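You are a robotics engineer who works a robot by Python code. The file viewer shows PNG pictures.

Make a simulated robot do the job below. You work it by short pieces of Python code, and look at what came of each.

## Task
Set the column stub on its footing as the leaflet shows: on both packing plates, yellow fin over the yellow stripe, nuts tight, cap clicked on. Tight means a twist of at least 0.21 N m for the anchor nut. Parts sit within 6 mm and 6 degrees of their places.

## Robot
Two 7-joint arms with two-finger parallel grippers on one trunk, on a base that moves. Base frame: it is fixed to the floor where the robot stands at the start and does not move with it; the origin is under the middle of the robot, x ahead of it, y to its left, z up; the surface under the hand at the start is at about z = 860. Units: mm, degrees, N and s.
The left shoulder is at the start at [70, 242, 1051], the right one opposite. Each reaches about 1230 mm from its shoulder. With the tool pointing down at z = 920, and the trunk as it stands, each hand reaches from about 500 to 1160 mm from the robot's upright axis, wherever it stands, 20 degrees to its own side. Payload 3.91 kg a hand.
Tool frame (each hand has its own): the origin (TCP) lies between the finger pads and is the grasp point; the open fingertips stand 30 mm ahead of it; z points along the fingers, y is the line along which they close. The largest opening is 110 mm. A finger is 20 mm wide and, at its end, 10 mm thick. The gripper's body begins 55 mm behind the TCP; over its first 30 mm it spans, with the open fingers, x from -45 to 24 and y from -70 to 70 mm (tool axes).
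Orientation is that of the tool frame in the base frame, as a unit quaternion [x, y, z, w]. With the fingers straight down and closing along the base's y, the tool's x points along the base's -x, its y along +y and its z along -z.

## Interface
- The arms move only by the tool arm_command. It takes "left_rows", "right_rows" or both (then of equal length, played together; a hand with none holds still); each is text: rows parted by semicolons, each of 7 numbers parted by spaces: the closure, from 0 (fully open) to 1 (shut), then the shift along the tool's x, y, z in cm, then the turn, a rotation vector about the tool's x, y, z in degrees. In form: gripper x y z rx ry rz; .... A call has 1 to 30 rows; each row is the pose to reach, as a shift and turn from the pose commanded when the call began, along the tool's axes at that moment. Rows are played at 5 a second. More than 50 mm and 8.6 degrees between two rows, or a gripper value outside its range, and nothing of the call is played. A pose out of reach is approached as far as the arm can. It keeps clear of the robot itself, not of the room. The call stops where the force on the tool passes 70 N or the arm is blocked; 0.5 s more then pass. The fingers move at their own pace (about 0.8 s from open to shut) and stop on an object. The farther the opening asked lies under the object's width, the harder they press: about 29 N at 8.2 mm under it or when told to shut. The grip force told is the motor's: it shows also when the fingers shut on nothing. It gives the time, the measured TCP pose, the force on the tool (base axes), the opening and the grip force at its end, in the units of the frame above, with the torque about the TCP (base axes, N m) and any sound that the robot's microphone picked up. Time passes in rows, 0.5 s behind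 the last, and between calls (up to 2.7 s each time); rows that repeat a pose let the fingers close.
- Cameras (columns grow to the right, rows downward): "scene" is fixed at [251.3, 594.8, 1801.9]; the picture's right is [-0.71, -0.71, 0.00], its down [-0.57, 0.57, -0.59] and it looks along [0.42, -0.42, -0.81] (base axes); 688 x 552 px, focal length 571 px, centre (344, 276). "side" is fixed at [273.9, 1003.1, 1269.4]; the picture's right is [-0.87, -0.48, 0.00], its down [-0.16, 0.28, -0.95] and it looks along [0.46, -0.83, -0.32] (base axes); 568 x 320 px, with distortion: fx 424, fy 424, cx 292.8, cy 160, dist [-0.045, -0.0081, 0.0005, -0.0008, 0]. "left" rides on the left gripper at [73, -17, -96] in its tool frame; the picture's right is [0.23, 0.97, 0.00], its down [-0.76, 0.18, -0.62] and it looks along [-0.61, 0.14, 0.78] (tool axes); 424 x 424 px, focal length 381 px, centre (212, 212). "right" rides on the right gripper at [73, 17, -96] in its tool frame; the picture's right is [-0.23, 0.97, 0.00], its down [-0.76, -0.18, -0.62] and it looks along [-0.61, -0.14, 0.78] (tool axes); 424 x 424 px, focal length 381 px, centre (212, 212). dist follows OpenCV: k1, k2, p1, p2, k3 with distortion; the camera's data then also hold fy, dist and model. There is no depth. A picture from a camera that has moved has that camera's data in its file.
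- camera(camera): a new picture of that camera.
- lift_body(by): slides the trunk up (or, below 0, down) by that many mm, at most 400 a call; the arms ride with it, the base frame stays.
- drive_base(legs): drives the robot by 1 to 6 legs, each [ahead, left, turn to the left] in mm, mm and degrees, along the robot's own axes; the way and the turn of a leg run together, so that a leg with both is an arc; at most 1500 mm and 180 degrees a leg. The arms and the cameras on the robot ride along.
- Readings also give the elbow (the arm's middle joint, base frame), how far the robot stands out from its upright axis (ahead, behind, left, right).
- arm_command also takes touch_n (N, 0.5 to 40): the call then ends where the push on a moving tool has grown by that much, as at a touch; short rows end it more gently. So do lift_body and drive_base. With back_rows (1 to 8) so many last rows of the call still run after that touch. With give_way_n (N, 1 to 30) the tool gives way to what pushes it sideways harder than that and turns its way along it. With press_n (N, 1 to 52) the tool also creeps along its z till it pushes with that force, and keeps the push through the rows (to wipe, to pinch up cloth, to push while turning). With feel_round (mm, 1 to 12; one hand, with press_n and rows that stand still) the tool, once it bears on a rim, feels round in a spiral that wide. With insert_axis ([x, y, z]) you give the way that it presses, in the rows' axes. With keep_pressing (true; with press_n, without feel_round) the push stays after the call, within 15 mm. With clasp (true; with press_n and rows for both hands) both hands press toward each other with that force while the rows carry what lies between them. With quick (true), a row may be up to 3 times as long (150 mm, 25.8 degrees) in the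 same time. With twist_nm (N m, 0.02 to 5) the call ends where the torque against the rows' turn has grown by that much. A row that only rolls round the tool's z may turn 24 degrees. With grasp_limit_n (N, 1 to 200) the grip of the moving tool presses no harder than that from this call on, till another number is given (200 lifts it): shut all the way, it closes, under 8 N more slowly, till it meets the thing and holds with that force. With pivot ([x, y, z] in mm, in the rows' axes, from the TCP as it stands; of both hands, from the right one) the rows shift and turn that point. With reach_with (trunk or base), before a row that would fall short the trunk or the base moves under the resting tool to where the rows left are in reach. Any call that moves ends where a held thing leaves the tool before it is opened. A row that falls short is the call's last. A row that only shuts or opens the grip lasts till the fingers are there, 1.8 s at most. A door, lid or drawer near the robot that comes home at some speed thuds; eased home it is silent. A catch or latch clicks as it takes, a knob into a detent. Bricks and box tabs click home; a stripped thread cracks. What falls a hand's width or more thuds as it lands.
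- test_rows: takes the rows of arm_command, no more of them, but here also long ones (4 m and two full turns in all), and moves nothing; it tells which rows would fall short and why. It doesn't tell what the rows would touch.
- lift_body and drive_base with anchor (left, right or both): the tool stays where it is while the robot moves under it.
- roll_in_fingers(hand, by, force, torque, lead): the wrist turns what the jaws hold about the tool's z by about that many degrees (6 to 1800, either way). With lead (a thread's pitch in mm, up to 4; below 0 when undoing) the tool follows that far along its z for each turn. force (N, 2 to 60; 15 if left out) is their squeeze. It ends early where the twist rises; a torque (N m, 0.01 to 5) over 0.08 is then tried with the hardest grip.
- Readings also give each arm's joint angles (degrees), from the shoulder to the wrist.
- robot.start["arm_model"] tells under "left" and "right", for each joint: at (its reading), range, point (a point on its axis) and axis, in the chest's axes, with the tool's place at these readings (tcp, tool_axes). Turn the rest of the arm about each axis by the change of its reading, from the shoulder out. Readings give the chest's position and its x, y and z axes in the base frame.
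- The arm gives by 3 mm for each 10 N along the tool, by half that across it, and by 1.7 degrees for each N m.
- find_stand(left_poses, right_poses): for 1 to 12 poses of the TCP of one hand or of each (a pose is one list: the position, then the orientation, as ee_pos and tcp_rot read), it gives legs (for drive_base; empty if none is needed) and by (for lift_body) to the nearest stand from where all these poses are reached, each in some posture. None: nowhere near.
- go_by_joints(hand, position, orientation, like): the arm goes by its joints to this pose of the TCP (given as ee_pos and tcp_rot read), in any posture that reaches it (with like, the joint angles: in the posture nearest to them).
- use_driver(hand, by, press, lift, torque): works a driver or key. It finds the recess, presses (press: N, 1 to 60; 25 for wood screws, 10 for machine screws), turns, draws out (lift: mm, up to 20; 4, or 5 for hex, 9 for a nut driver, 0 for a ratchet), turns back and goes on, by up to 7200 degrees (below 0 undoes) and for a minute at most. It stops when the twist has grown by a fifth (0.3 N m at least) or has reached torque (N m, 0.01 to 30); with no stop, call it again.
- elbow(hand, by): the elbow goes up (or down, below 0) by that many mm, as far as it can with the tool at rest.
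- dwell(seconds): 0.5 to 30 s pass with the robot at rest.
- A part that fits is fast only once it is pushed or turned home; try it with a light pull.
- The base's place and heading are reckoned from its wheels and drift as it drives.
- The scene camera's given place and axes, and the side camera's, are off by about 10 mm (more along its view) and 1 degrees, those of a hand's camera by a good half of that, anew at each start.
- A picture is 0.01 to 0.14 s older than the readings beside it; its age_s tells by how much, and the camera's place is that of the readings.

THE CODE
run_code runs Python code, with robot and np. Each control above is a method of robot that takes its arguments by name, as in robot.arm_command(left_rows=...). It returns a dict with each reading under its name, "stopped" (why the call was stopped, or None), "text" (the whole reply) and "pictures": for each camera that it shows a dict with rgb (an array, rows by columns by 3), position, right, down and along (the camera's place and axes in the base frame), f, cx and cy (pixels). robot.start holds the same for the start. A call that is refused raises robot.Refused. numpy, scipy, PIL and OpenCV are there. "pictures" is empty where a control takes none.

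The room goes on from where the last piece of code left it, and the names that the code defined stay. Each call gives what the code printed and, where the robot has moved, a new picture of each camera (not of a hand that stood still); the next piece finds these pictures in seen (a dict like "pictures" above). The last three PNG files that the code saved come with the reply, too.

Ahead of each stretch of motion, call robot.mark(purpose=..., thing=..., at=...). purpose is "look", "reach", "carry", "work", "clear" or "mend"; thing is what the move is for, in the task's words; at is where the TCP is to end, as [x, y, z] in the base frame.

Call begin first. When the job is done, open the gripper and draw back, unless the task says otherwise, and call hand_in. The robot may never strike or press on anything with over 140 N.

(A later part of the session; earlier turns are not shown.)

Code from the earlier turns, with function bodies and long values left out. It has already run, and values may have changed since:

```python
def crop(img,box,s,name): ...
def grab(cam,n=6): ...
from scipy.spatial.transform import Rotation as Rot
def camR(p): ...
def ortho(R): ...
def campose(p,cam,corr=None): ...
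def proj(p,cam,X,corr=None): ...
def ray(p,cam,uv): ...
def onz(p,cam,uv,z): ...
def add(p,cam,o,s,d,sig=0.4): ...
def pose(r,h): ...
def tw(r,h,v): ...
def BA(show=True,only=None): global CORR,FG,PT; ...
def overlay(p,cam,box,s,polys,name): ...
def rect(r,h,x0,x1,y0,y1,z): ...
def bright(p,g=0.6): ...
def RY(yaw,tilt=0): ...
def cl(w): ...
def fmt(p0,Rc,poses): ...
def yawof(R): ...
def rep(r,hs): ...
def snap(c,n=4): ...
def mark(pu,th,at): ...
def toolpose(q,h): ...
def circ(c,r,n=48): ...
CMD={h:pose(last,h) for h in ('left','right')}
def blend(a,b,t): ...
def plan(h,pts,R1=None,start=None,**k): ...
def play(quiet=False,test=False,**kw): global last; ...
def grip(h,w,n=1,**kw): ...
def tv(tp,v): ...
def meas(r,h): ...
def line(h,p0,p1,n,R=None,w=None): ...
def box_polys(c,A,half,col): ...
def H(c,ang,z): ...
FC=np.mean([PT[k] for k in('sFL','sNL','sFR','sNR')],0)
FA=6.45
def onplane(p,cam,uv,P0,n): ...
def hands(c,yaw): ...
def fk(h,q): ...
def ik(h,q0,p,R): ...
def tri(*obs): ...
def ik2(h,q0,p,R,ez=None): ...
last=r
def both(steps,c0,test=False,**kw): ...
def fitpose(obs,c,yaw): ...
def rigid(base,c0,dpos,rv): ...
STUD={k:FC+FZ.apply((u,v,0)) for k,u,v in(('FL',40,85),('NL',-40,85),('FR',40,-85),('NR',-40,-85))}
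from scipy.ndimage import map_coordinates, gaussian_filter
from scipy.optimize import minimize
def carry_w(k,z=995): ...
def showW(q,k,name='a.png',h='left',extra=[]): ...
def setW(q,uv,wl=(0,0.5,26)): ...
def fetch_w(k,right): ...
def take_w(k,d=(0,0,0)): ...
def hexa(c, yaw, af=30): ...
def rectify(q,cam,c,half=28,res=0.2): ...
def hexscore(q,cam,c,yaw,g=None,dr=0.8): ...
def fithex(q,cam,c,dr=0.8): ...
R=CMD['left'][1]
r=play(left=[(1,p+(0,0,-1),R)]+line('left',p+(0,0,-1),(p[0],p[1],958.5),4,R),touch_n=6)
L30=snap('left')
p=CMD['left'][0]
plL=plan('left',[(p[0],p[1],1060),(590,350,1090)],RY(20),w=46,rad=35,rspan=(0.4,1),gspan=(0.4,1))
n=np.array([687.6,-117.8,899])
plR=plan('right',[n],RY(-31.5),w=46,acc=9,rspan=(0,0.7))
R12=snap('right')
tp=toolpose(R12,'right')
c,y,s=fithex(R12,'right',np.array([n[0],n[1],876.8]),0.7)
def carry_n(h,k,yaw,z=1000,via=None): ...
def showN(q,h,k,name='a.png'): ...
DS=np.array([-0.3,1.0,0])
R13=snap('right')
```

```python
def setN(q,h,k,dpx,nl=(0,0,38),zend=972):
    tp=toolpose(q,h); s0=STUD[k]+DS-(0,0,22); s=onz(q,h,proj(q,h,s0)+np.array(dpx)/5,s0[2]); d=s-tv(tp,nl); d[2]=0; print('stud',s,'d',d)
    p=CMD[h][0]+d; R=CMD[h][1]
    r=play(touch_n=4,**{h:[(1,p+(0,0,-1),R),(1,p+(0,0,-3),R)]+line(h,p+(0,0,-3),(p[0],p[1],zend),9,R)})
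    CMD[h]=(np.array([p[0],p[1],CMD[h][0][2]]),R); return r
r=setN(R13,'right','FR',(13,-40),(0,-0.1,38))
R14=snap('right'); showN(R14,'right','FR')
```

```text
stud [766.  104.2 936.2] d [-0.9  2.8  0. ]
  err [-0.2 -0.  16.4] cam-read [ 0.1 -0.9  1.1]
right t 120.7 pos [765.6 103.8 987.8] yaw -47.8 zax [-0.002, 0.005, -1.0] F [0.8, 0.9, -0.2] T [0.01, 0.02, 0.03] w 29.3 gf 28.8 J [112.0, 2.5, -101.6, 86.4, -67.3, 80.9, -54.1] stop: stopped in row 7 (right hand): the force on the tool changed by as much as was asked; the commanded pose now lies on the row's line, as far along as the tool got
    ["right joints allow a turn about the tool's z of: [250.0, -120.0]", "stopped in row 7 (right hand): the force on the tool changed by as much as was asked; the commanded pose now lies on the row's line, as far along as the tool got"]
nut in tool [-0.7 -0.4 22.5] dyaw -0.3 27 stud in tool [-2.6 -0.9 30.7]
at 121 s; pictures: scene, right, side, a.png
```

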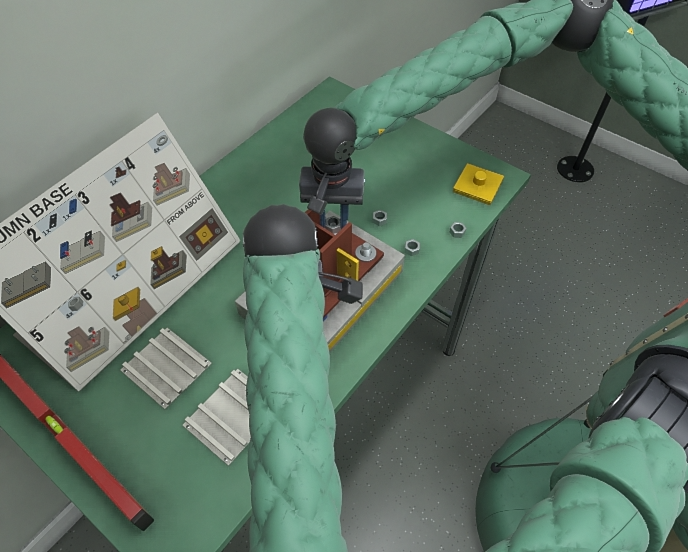

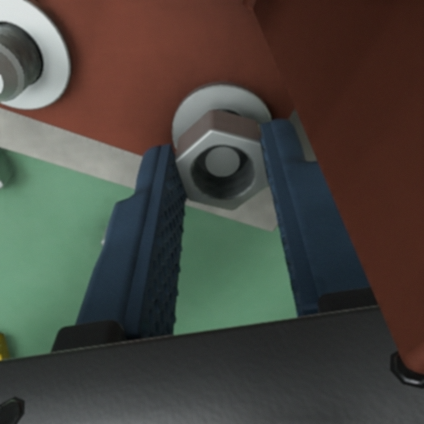

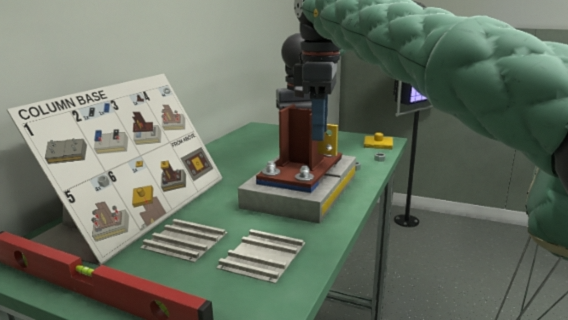

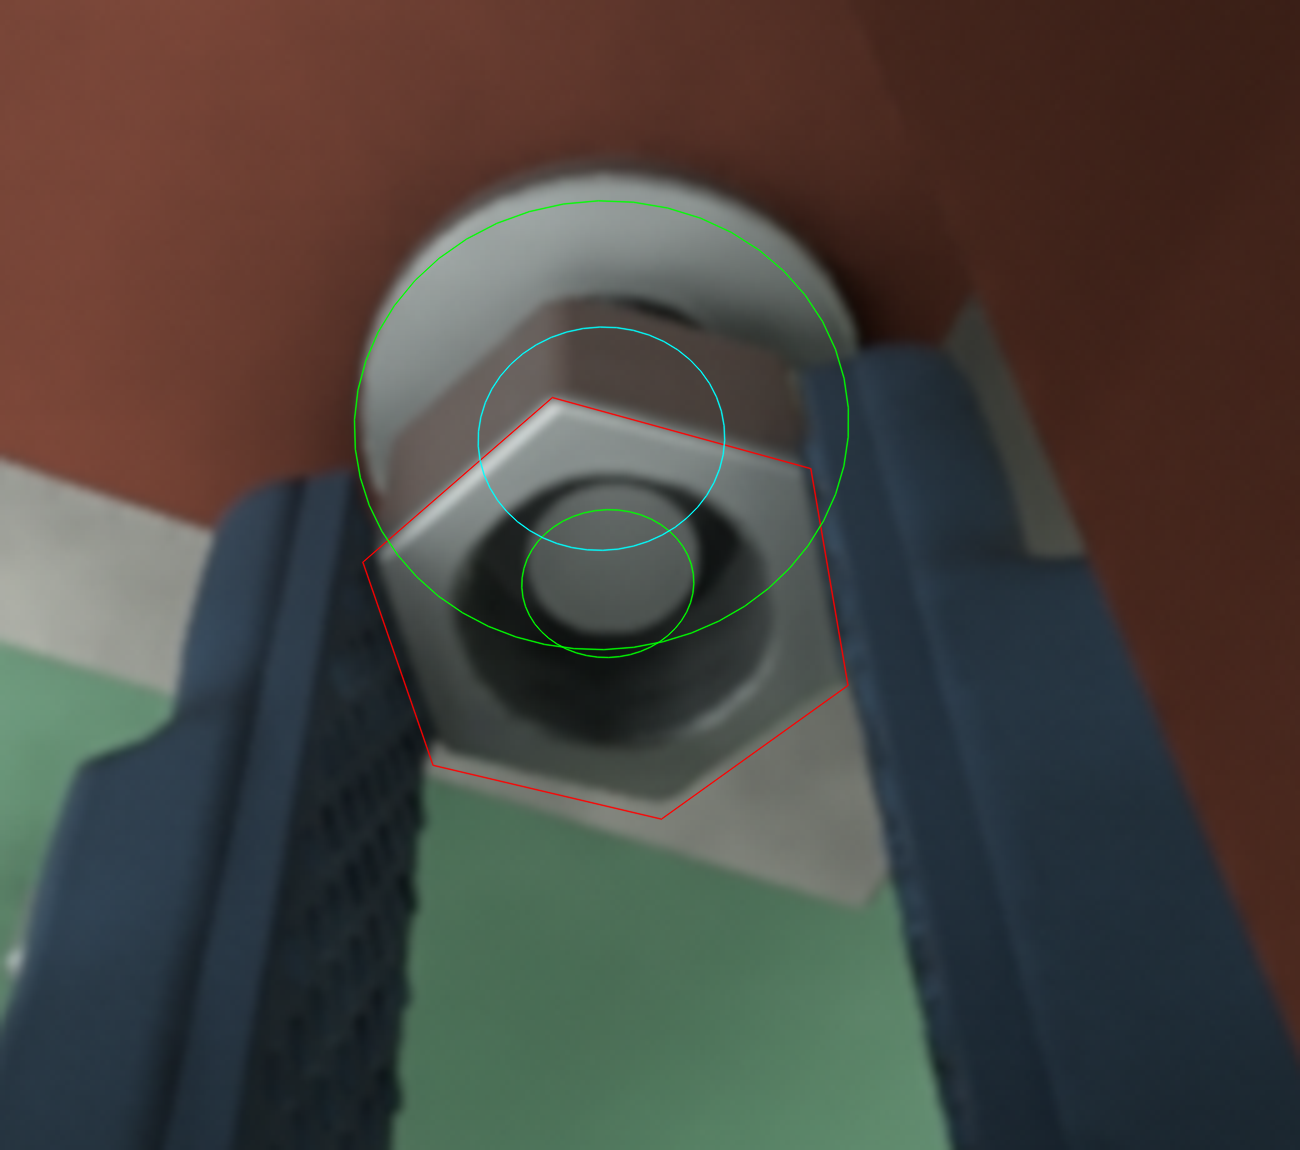

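```python
def rollR(R,a): return R*Rot.from_euler('z',a,degrees=True)
p,R=CMD['right']; RA=R; PA=p.copy()
mark('work','anchor nut',(p[0],p[1],974))
r=play(right=[(1,p,rollR(R,a)) for a in (0,8,22,38,52,60)],press_n=5,twist_nm=0.25)
R15=snap('right'); showN(R15,'right','FR')
```

```text
err [0.7 0.1 0.4] cam-read [-0.  -0.3 -0.1]
right t 122.3 pos [766.6 103.6 988.8] yaw -107.6 zax [0.001, 0.006, -1.0] F [6.7, 2.7, 6.3] T [0.15, -0.24, 0.06] w 29.3 gf 28.9 J [116.6, 1.3, -107.2, 86.3, -62.1, 76.1, 3.3] stop: None
    ["right joints allow a turn about the tool's z of: [190.0, -180.0]"]
nut in tool [ 1.  -0.8 22.5] dyaw 3.5 15 stud in tool [-2.8  1.  30.5]
at 122 s; pictures: scene, right, side, a.png
```

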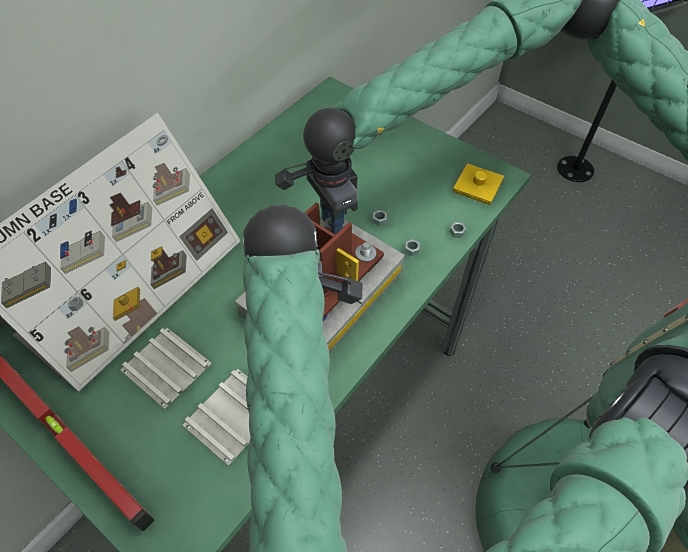

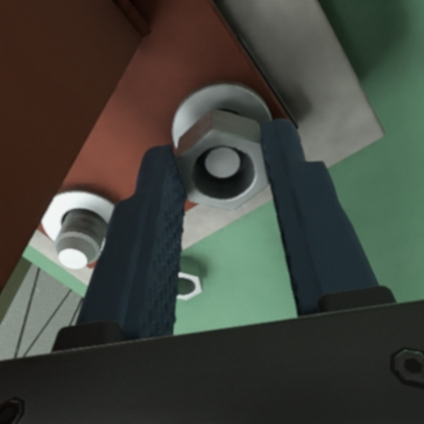

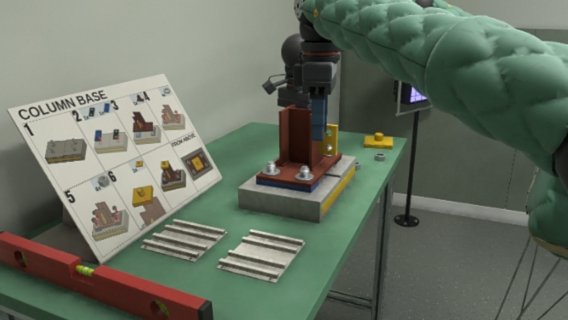

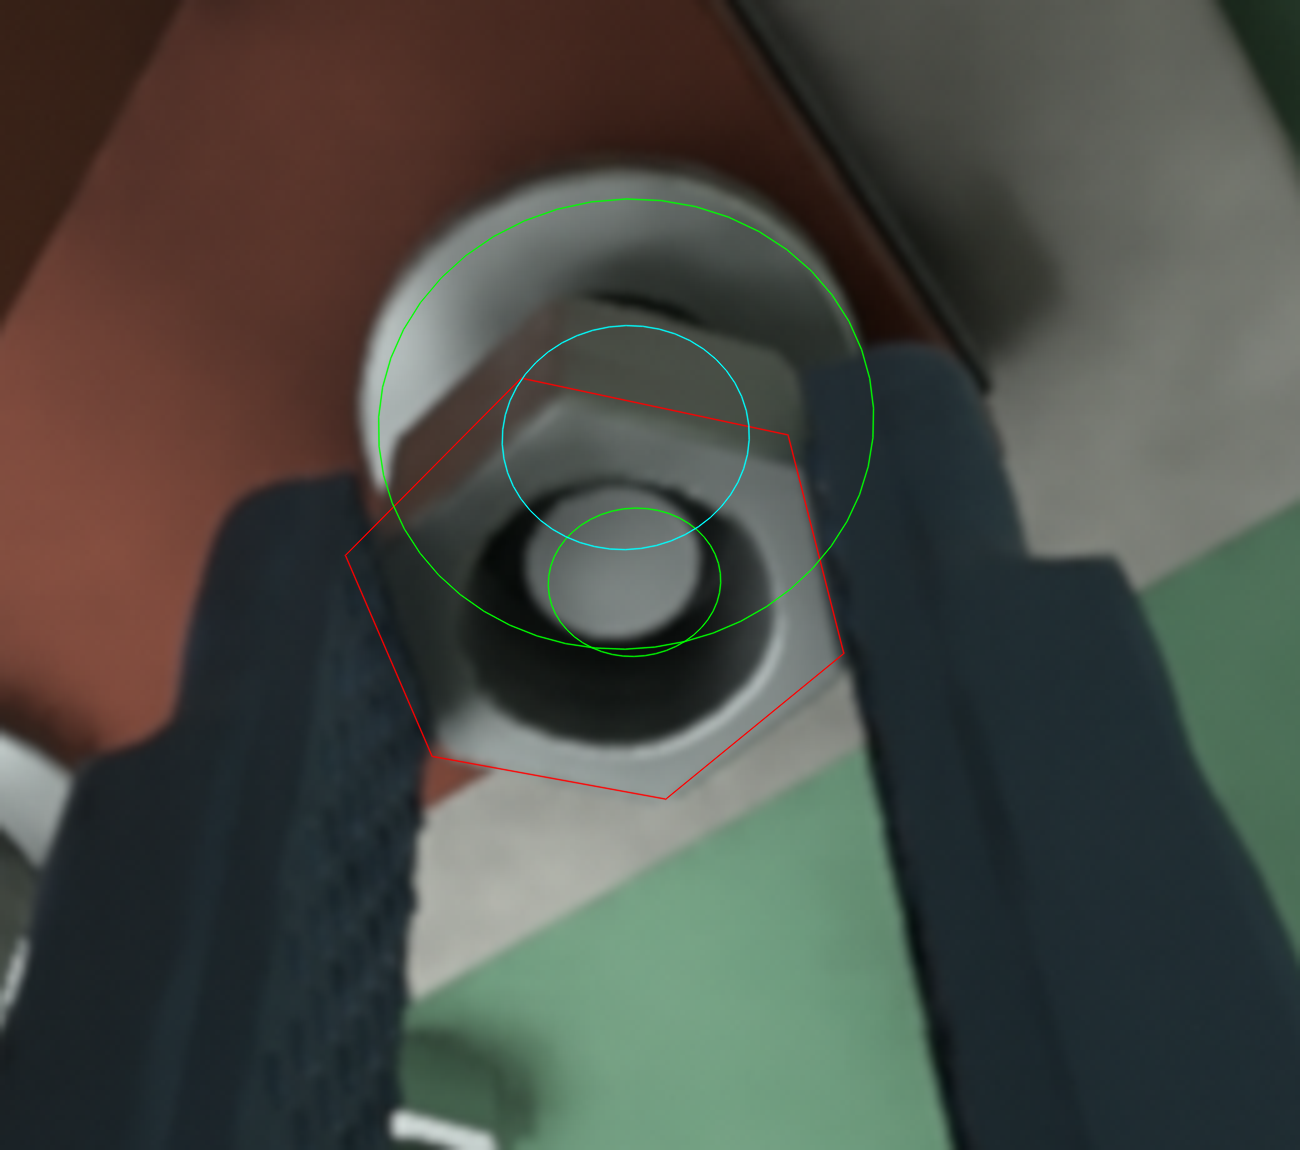

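```python
def circscore(q,cam,c,r,g,dr=0.45):
    a=proj(q,cam,circ(c,r-dr,72))-0.5; b=proj(q,cam,circ(c,r+dr,72))-0.5
    d=map_coordinates(g,[a[:,1],a[:,0]],order=1)-map_coordinates(g,[b[:,1],b[:,0]],order=1)
    return np.sqrt(np.abs(d)+0.5).mean()
def nutstate(q,h,name='a.png',zr=(949,968)):
    tp=toolpose(q,h); g=q['rgb'].astype(float).mean(2); c0=np.array([tp[0][0],tp[0][1],958.2])
    G=[(a,b) for a in np.arange(-3,3.1,.5) for b in np.arange(-3,3.1,.5)]
    b=max(G,key=lambda x:circscore(q,h,c0+(*x,0),6.05,g))
    s=minimize(lambda x:-circscore(q,h,c0+(*x,0),6.05,g),b,method='Nelder-Mead',options=dict(initial_simplex=np.array(b)+[[0,0],[.3,0],[0,.3]])); c=c0+(*s.x,0)
    zs=np.arange(*zr,0.1); z=zs[np.argmax([circscore(q,h,(c[0],c[1],z),10.7,g) for z in zs])]
    y0=yawof(tp[1]); cn=np.array([c[0],c[1],z])
    def hs(y):
        o=[]
        for af in (28.6,30.6):
            V=hexa(cn,y,af); W=np.concatenate([V+(np.roll(V,-1,0)-V)*t for t in np.linspace(0.05,0.95,12)]); uv=proj(q,h,W)-0.5
            o.append(np.array([map_coordinates(q['rgb'][...,i].astype(float),[uv[:,1],uv[:,0]],order=1) for i in range(3)]))
        return np.sqrt(np.abs(o[0]-o[1]).mean(0)+.5).mean()
    ys=np.arange(-30,30,1.); dy=ys[np.argmax([hs(y0+y) for y in ys])]
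    print('   stud-tool',(c-tp[0])[:2],'tool z %.1f nut top %.1f depth %.1f dyaw %.0f'%(tp[0][2],z,z-(tp[0][2]-30),dy))
    if name: overlay(bright(q,0.8),h,(140,70,310,240),4,[(circ(c,6.05),(0,255,0)),(circ(cn,10.7),(255,0,0)),(hexa(cn,y0+dy,29.6),(255,0,0))],name)
    return c-tp[0],z,dy
nutstate(R14,'right',None); nutstate(R15,'right','b.png')
LEAD=2.5/6; WO=42
def strokes(h,RA,n,dxy=(0,0),dz=0,**kw):
    # begins and ends holding the nut at the clockwise end of the stroke
    p=CMD[h][0].copy(); RB=CMD[h][1]; rows=[]; go=cl(WO)
    for i in range(n):
        rows.append((go,p,RB))
        if i==0: p=p+(dxy[0],dxy[1],dz)
        rows+=[(go,p,rollR(RB,a)) for a in (-21,-44,-60)]
        rows.append((1,p,rollR(RB,-60)))
        rows+=[(1,p-(0,0,LEAD*(a+60)/60),rollR(RB,a)) for a in (-39,-16,0)]
        p=p-(0,0,LEAD)
    r=play(**{h:rows},**kw)
    if not r['stopped']: CMD[h]=(p,RB)
    return r
CMD['right']=(np.array([PA[0],PA[1],988.0]),rollR(RA,60))
r=strokes('right',RA,3,dxy=(0.6,0.25),press_n=4,twist_nm=0.25)
R16=snap('right'); nutstate(R16,'right')
```

```text
stud-tool [ 0.4 -0.5] tool z 988.9 nut top 965.2 depth 6.3 dyaw 1
   stud-tool [-0.3 -0.7] tool z 988.7 nut top 965.2 depth 6.5 dyaw 0
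  err [ 0.1 -0.2 -3. ] cam-read [ 0.5 -0.4  0.2]
right t 131.5 pos [766.3 103.6 983.6] yaw -107.8 zax [0.0, 0.0, -1.0] F [3.6, -0.6, 4.8] T [-0.01, 0.0, 0.06] w 29.5 gf 29.0 J [110.9, 2.5, -100.8, 86.2, -68.6, 81.8, 6.2] stop: None
    ["right joints allow a turn about the tool's z of: [190.0, -180.0]"]
   stud-tool [0.  0.2] tool z 983.8 nut top 964.1 depth 10.3 dyaw -2
at 131 s; pictures: scene, right, side, b.png, a.png
```

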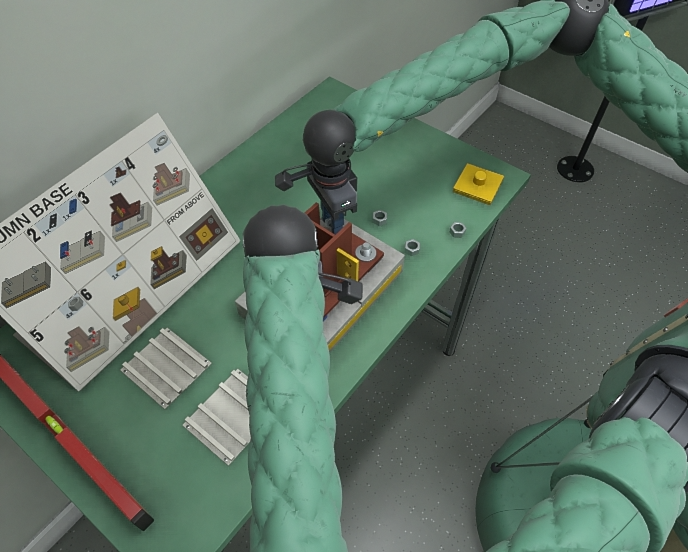

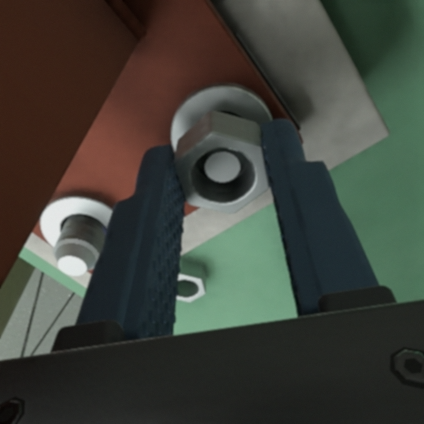

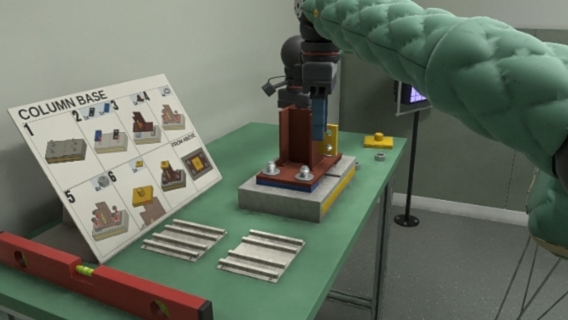

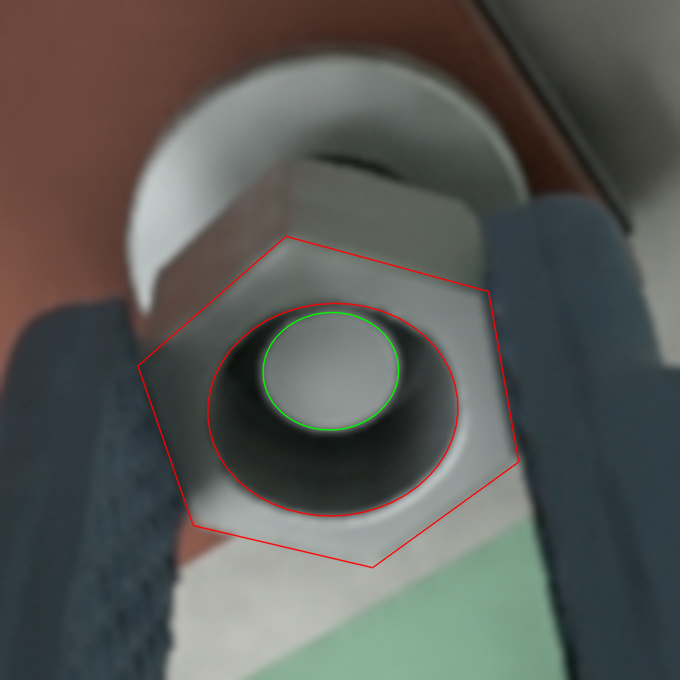

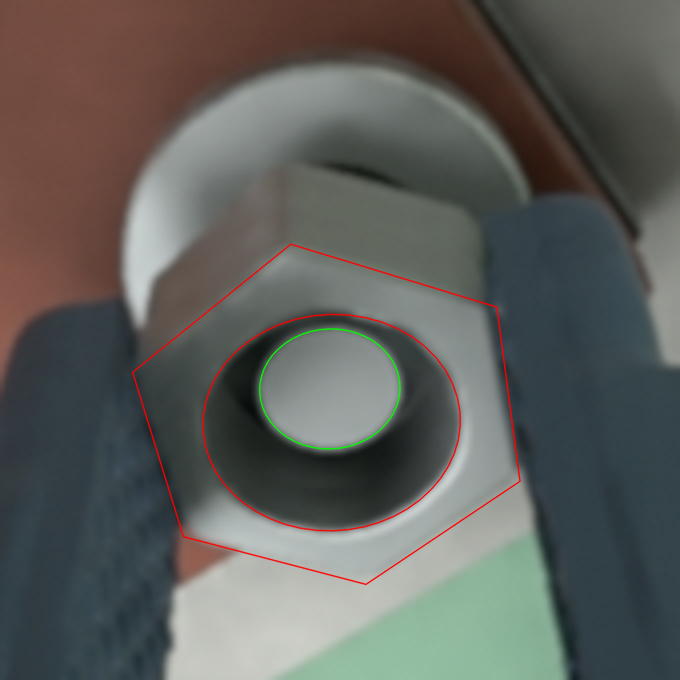

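```python
HIST=[]
def rundown(h,ncalls,zstop=953.3,depth=8.3):
    for i in range(ncalls):
        q=snap(h,2); d,z,dy=nutstate(q,h); tz=meas(last,h)[0][2]; F=np.array(last[h+'_force'])
        if z<zstop: break
        if np.linalg.norm(F)>14: print('force high'); break
        dz=np.clip(0.6*((z+30-depth)-tz),-1,1.5); dxy=np.clip(F[:2]*0.07,-0.6,0.6)
        r=strokes(h,None,3,dxy=dxy,dz=dz,twist_nm=0.25,quiet=True)
        print('t',r['time_s'],'pos',r[h+'_ee_pos'],'F',r[h+'_force'],'T',r[h+'_wrist_torque'],'w',r[h+'_gripper_width'],'yaw %.1f'%yawof(pose(r,h)[1]),[l for l in r['text'].split('\n') if 'sound' in l or 'heard' in l])
        if r['stopped']: break
    return nutstate(snap(h),h)
CMD['right']=(CMD['right'][0],rollR(RA,60))
rundown('right',4)
```

```text
stud-tool [0.  0.2] tool z 983.8 nut top 964.1 depth 10.3 dyaw -2
t 139.6 pos [767.4, 102.6, 983.3] F [2.6, -0.4, 1.9] T [0.04, -0.06, 0.03] w 29.5 yaw -108.2 []
   stud-tool [-0.2 -0. ] tool z 983.1 nut top 963.0 depth 9.9 dyaw -1
t 147.3 pos [766.1, 102.9, 982.4] F [1.6, 0.2, -0.9] T [0.02, -0.03, 0.01] w 29.6 yaw -108.1 []
   stud-tool [0.  0.3] tool z 981.3 nut top 961.6 depth 10.3 dyaw -1
t 154.9 pos [766.1, 102.6, 982.9] F [-1.7, -3.8, 0.2] T [0.03, -0.06, 0.02] w 29.5 yaw -108.1 []
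   stud-tool [0.1 0.6] tool z 981.7 nut top 960.4 depth 8.7 dyaw 0
t 162.8 pos [768.0, 102.5, 980.6] F [1.5, 0.5, 2.2] T [0.06, -0.04, 0.02] w 29.5 yaw -107.8 []
   stud-tool [0.  0.5] tool z 980.6 nut top 959.1 depth 8.5 dyaw -2
at 163 s; pictures: scene, right, side, a.png
```

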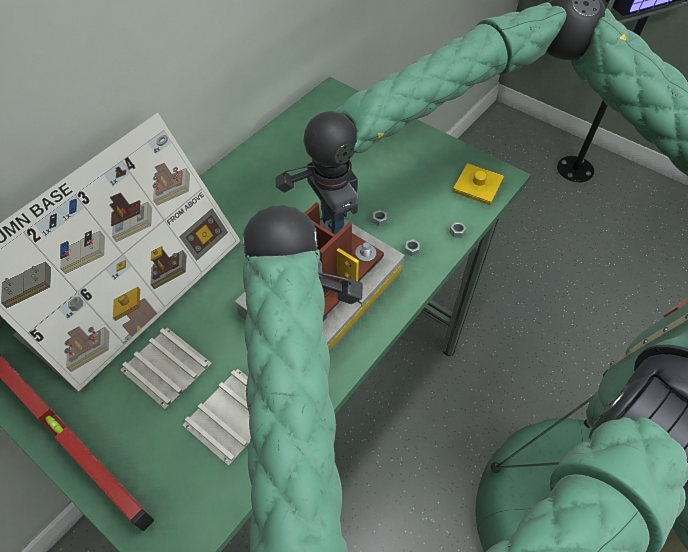

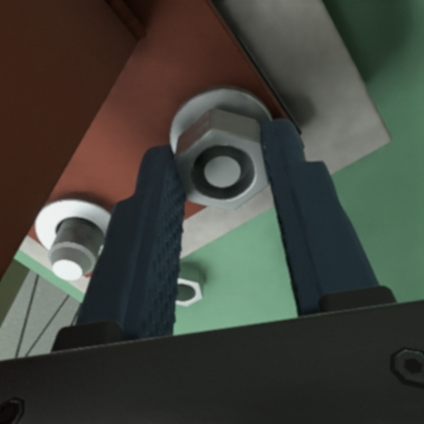

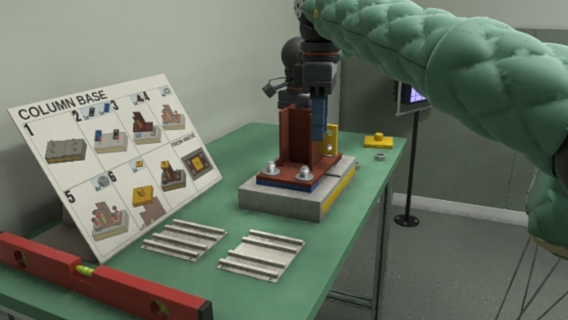

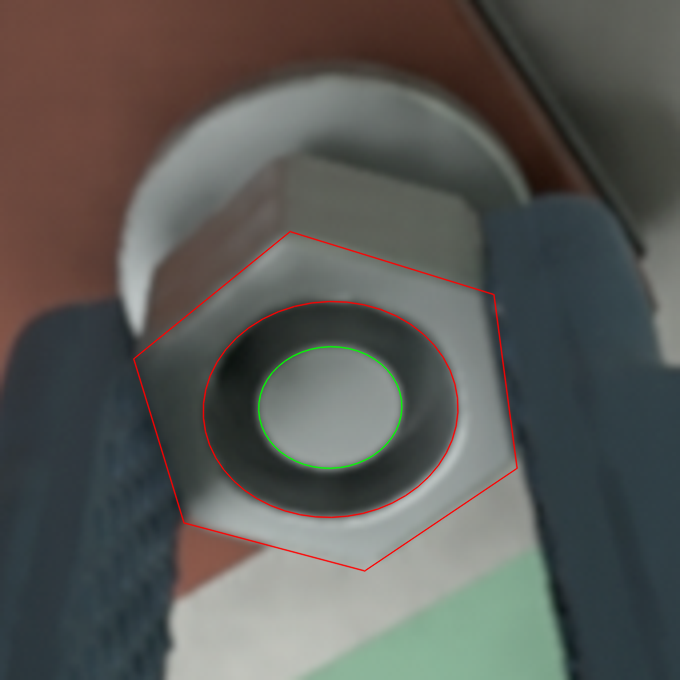

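```python
rundown('right',4)
D14=snap('side'); q=snap('right',1); A=ortho(camR(q)); c=q['position']-A[:,2]*17.5
pol=box_polys(c,A,np.array([11,11,11]),(255,0,0)); print('lowest',min(np.array(x[0])[:,2].min() for x in pol))
overlay(bright(D14),'side',(250,55,330,125),14,pol+[(H(FC,FA+90,1062),(255,255,0))],'b.png')
```

```text
stud-tool [0.  0.5] tool z 980.6 nut top 959.1 depth 8.5 dyaw -2
t 170.6 pos [766.1, 102.4, 980.4] F [0.9, 0.1, 1.9] T [0.03, 0.0, 0.01] w 29.4 yaw -108.0 []
   stud-tool [-0.3 -0.2] tool z 979.7 nut top 957.9 depth 8.2 dyaw -1
t 178.7 pos [767.0, 102.9, 977.1] F [-1.5, -5.2, 0.5] T [0.01, -0.03, 0.07] w 29.2 yaw -107.7 []
   stud-tool [0.5 1.7] tool z 975.8 nut top 956.4 depth 10.6 dyaw -4
t 187.0 pos [766.1, 102.8, 978.4] F [2.3, -0.6, 2.8] T [0.01, 0.12, 0.04] w 29.2 yaw -108.0 []
   stud-tool [-0.4 -0.4] tool z 978.0 nut top 955.4 depth 7.4 dyaw 0
t 194.9 pos [766.0, 102.7, 974.8] F [0.5, -2.2, 0.6] T [0.1, -0.02, -0.02] w 29.3 yaw -108.1 []
   stud-tool [0.2 1. ] tool z 975.0 nut top 954.2 depth 9.2 dyaw -2
lowest 1069.4717798025936
at 195 s; pictures: scene, right, side, a.png, b.png
```

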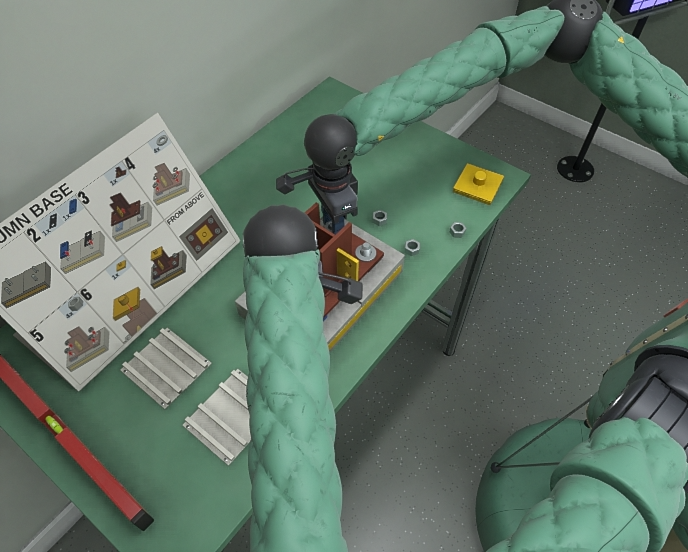

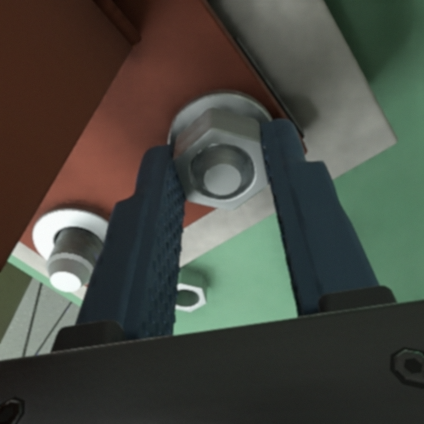

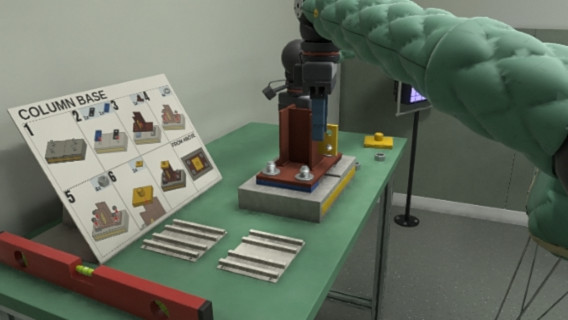

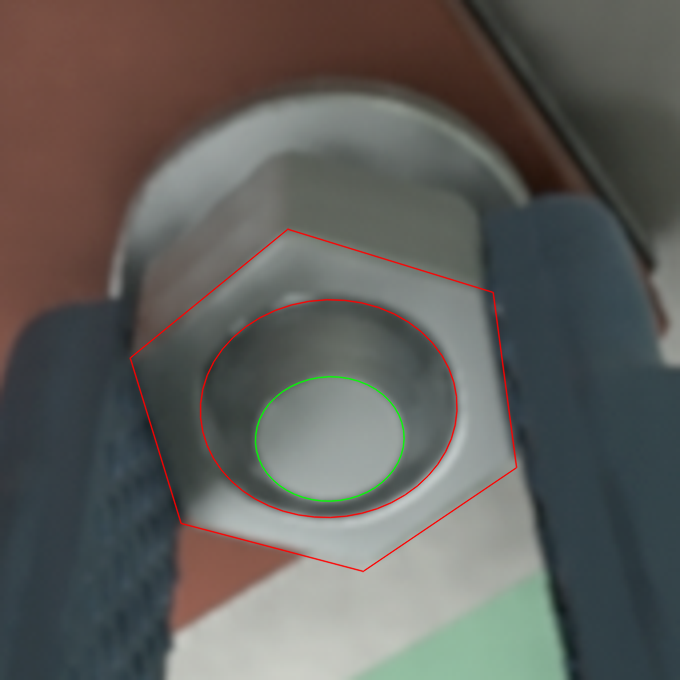

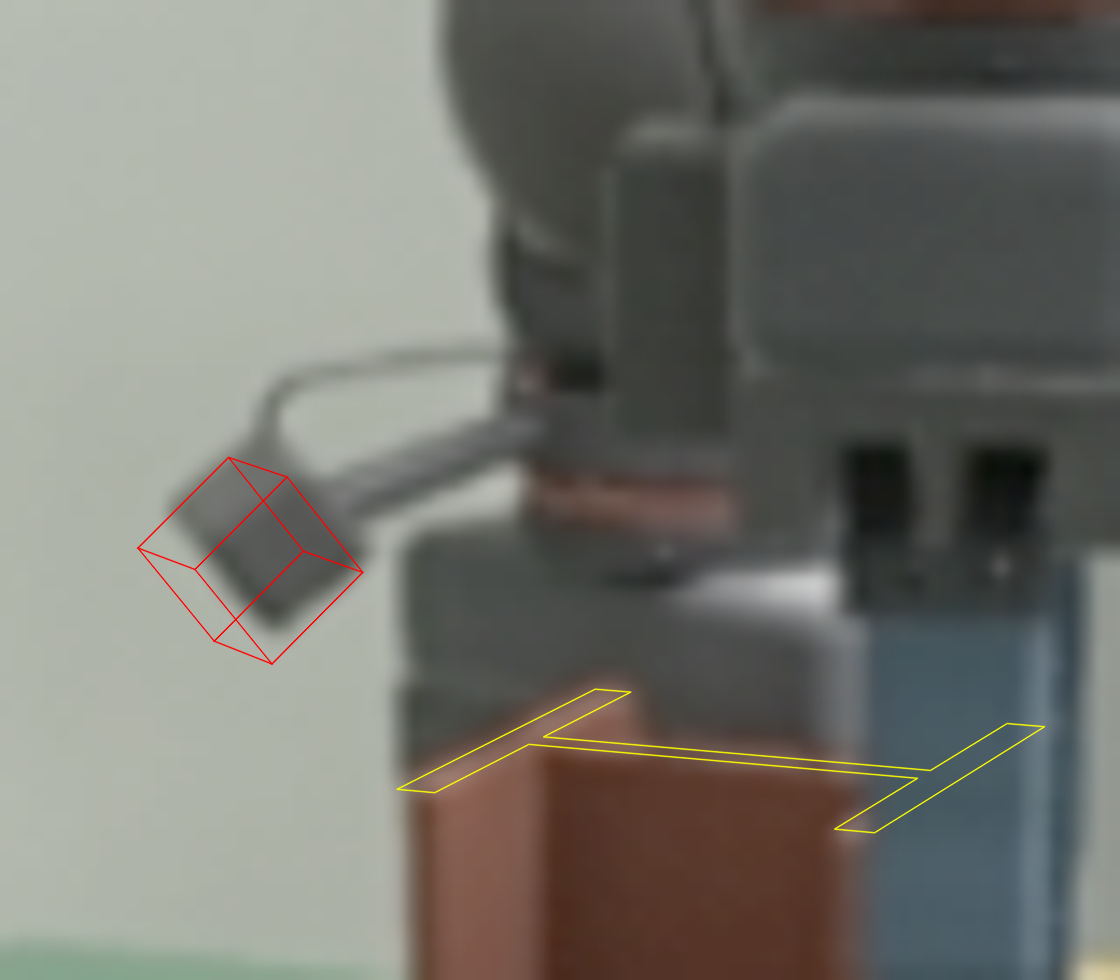

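```python
def slowstroke(h,dz=0,dxy=(0,0)):
    p=CMD[h][0].copy(); RB=CMD[h][1]; go=cl(WO); rows=[(go,p,RB)]; p=p+(dxy[0],dxy[1],dz)
    rows+=[(go,p,rollR(RB,a)) for a in (-21,-44,-60)]+[(1,p,rollR(RB,-60))]+[(1,p-(0,0,LEAD*(a+60)/60),rollR(RB,a)) for a in (-51,-41,-31,-21,-11,0)]
    r=play(**{h:rows},twist_nm=0.18,quiet=True)
    print('t',r['time_s'],'pos',r[h+'_ee_pos'],'F',r[h+'_force'],'T',r[h+'_wrist_torque'],'w',r[h+'_gripper_width'],'yaw %.1f'%yawof(pose(r,h)[1]))
    CMD[h]=(p-(0,0,LEAD),RB) if not r['stopped'] else (p-(0,0,LEAD/2),rollR(RB,((yawof(RB)-yawof(CMD[h][1]))+180)%360-180))
    return r
def seat(h,n=9):
    for i in range(n):
        F=np.array(last[h+'_force'])
        r=slowstroke(h,dxy=np.clip(F[:2]*0.05,-0.4,0.4),dz=0.4 if last[h+'_ee_pos'][2]<973 else 0); nutstate(snap(h,2),h)
        if r['stopped'] or r[h+'_wrist_torque'][2]>0.14: break
rundown('right',1)
if not last['stopped']: seat('right')
```

```text
stud-tool [0.2 1. ] tool z 975.0 nut top 954.2 depth 9.2 dyaw -2
right t 202.4 pos [765.7 102.9 974.6] yaw -63.2 zax [-0.008, 0.002, -1.0] F [-4.5, 2.9, -0.2] T [0.04, 0.04, -0.24] w 30.8 gf 29.0 J [105.3, 3.3, -95.0, 86.4, -74.4, 86.6, -36.6] stop: stopped in row 24 (right hand): the torque grew by the amount asked; the commanded pose is now the measured one
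    ["right joints allow a turn about the tool's z of: [230.0, -130.0]", 'stopped in row 24 (right hand): the torque grew by the amount asked; the commanded pose is now the measured one']
t 202.4 pos [765.7, 102.9, 974.6] F [-4.5, 2.9, -0.2] T [0.04, 0.04, -0.24] w 30.8 yaw -63.2 []
   stud-tool [-6.8  1.1] tool z 975.0 nut top 958.0 depth 13.0 dyaw 6
at 202 s; pictures: scene, right, side, a.png
```

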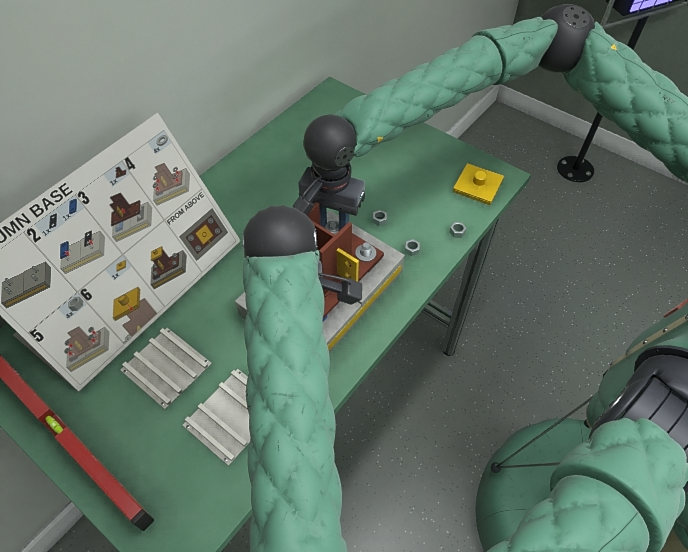

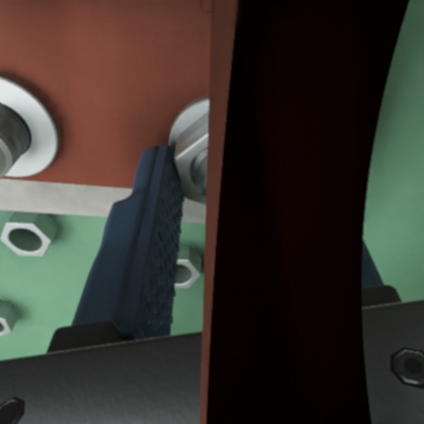

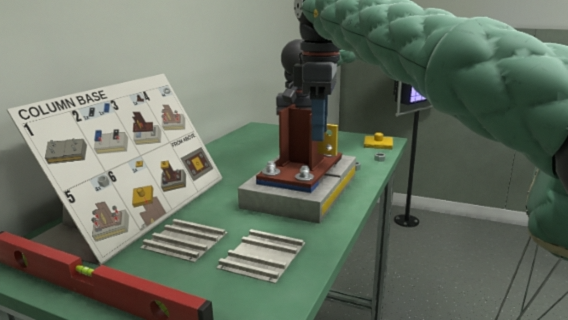

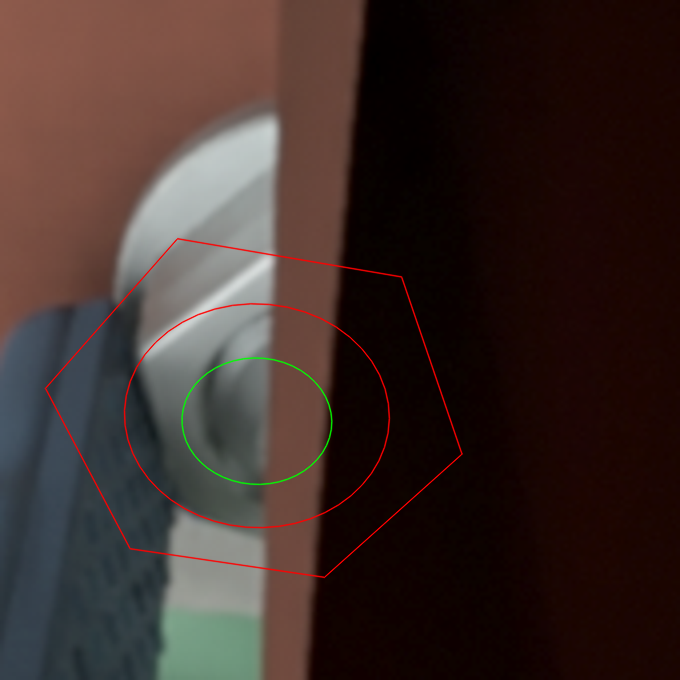

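```python
def tighten(h,first=6,goal=0.33,maxdeg=30):
    tot=0; a=first
    while tot+a<=maxdeg:
        p,R=CMD[h]; n=max(1,int(np.ceil(a/3)))
        r=play(quiet=True,**{h:[(1,p,rollR(R,a*(i+1)/n)) for i in range(n)]}); CMD[h]=(p,rollR(R,a)); tot+=a
        T=r[h+'_wrist_torque']; print(tot,'T',T,'F',r[h+'_force'],'w',r[h+'_gripper_width'],'yaw %.1f'%yawof(pose(r,h)[1]),[l for l in r['text'].split('\n') if 'sound' in l or 'heard' in l])
        if T[2]>=goal or r['stopped'] or r[h+'_gripper_width']>32.5: break
        a=3 if T[2]>0.15 else 5
    return r
r=tighten('right',8,maxdeg=22)
```

```text
8 T [0.03, 0.0, 0.72] F [0.6, 0.6, 3.9] w 29.4 yaw -69.6 []
at 203 s; pictures: scene, right, side
```

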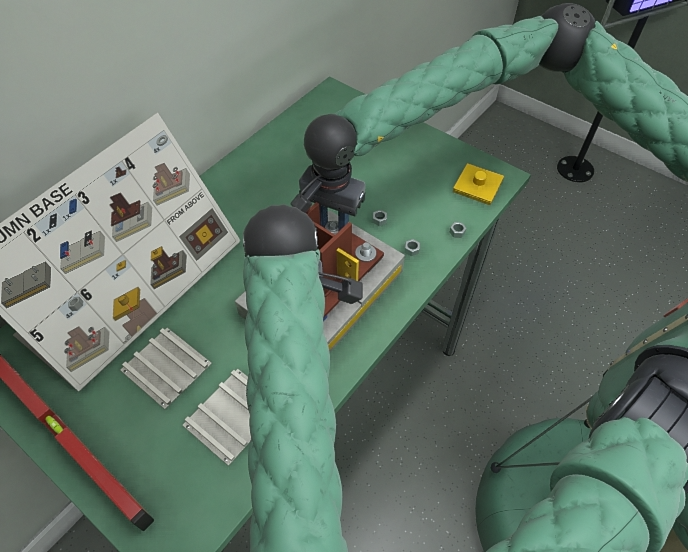

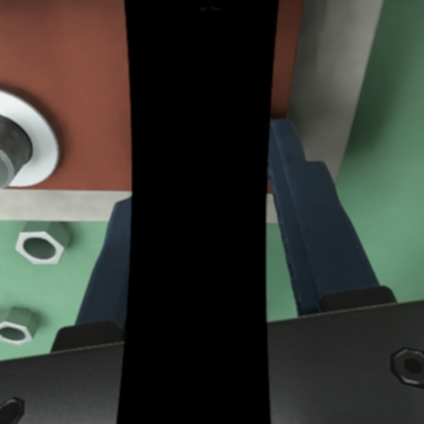

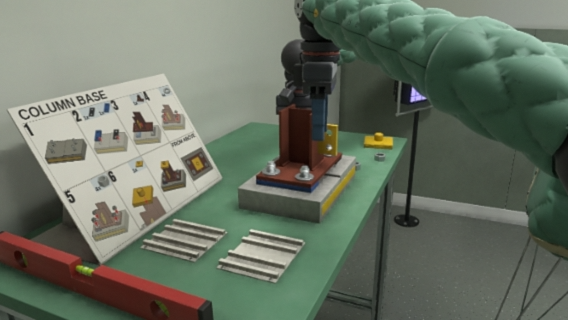

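```python
print(last['text'])
def extra(r): return [l for l in r['text'].split('\n') if not l.startswith(('left_','right_','time_s','trunk','robot x','stands','chest','left joints','right joints'))]
mark('clear','anchor nut',CMD['right'][0]+(0,0,70))
grip('right',46)
p=CMD['right'][0]; n=np.array([624,-125.2,899])
pl=plan('right',[(p[0],p[1],1040),(n[0],n[1],1010),n],RY(-81),rad=35,rspan=(0.25,0.8),acc=11)
play(right=pl,test=True); mark('reach','anchor nut',n); play(right=pl)
def atnut(h):
    q=snap(h); tp=toolpose(q,h); c,y,s=fithex(q,h,np.array([tp[0][0],tp[0][1],876.8]),0.7)
    print('nut-tool',c-tp[0],'in tool',tp[1].inv().apply(c-tp[0]),'dyaw',(y-yawof(tp[1])+30)%60-30,s)
    overlay(q,h,(140,70,310,240),4,[(hexa(c,y),(255,0,0)),(circ(c,10.7),(255,0,0))],'a.png'); return c-tp[0]
dn=atnut('right')
C15=snap('scene'); crop(C15['rgb'],(280,190,420,290),8,'b.png')
```

```text
time_s: 203.4
left_ee_pos: [590.7, 349.9, 1091.0]
left_tcp_rot: [-0.173, 0.985, -0.002, 0.0]
left_force: [-0.5, -0.2, -0.6]
left_wrist_torque: [0.03, 0.0, 0.04]
left_gripper_width: 47.0
left_finger_force: 0.0
left_joint angles: [1.1, 103.1, 20.6, 123.1, 112.8, -99.8, 59.2]
left_elbow: [179.0, 626.2, 1183.7]
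right_ee_pos: [765.8, 102.8, 975.3]
right_tcp_rot: [0.571, 0.821, 0.0, -0.001]
right_force: [0.6, 0.6, 3.9]
right_wrist_torque: [0.03, 0.0, 0.72]
right_gripper_width: 29.4
right_finger_force: 28.8
right_joint angles: [105.7, 3.3, -95.4, 86.6, -74.3, 86.1, -30.2]
right_elbow: [636.5, -389.9, 1191.6]
right joints allow a turn about the tool's z of: [230.0, -140.0]
trunk travel left (down, up): [-494.0, 446.0]
robot x, y, heading: [54.1, -137.2, -1.8]
stands out: [767.0, 270.0, 866.0, 317.0]
chest position: [59.9, -129.8, 1046.5]
chest axes: [[0.9994, -0.0327, -0.0079], [0.0327, 0.9995, -0.0053], [0.0081, 0.005, 1.0]]
  err [ 1.1  0.1 -0. ] cam-read [ 1.1  0.3 -0.2]
right t 204.0 pos [766.1 102.5 974.9] yaw -71.0 zax [-0.005, 0.003, -1.0] F [0.1, 0.1, -1.6] T [0.01, -0.03, 0.01] w 46.5 gf 0.1 J [105.7, 3.3, -95.5, 86.5, -74.2, 86.1, -28.9] stop: None
    ["right joints allow a turn about the tool's z of: [230.0, -140.0]"]
14 every row is in reach
  err [ 3.4 -1.7 -1.5] cam-read [ 0.8 -0.6  0.3]
right t 208.0 pos [ 627.  -126.6  897.4] yaw -80.7 zax [0.008, 0.001, -1.0] F [-0.7, -1.0, 0.0] T [-0.03, -0.02, 0.01] w 46.5 gf 0.1 J [104.9, 29.0, -100.3, 123.0, -81.4, 80.4, -9.0] stop: None
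    ["right joints allow a turn about the tool's z of: [210.0, -160.0]"]
nut-tool [ -2.6   1.5 -20.9] in tool [ 1.9 -2.5 20.9] dyaw 0.028328506087575533 39.59924224945811
at 208 s; pictures: scene, right, side, a.png, b.png
```

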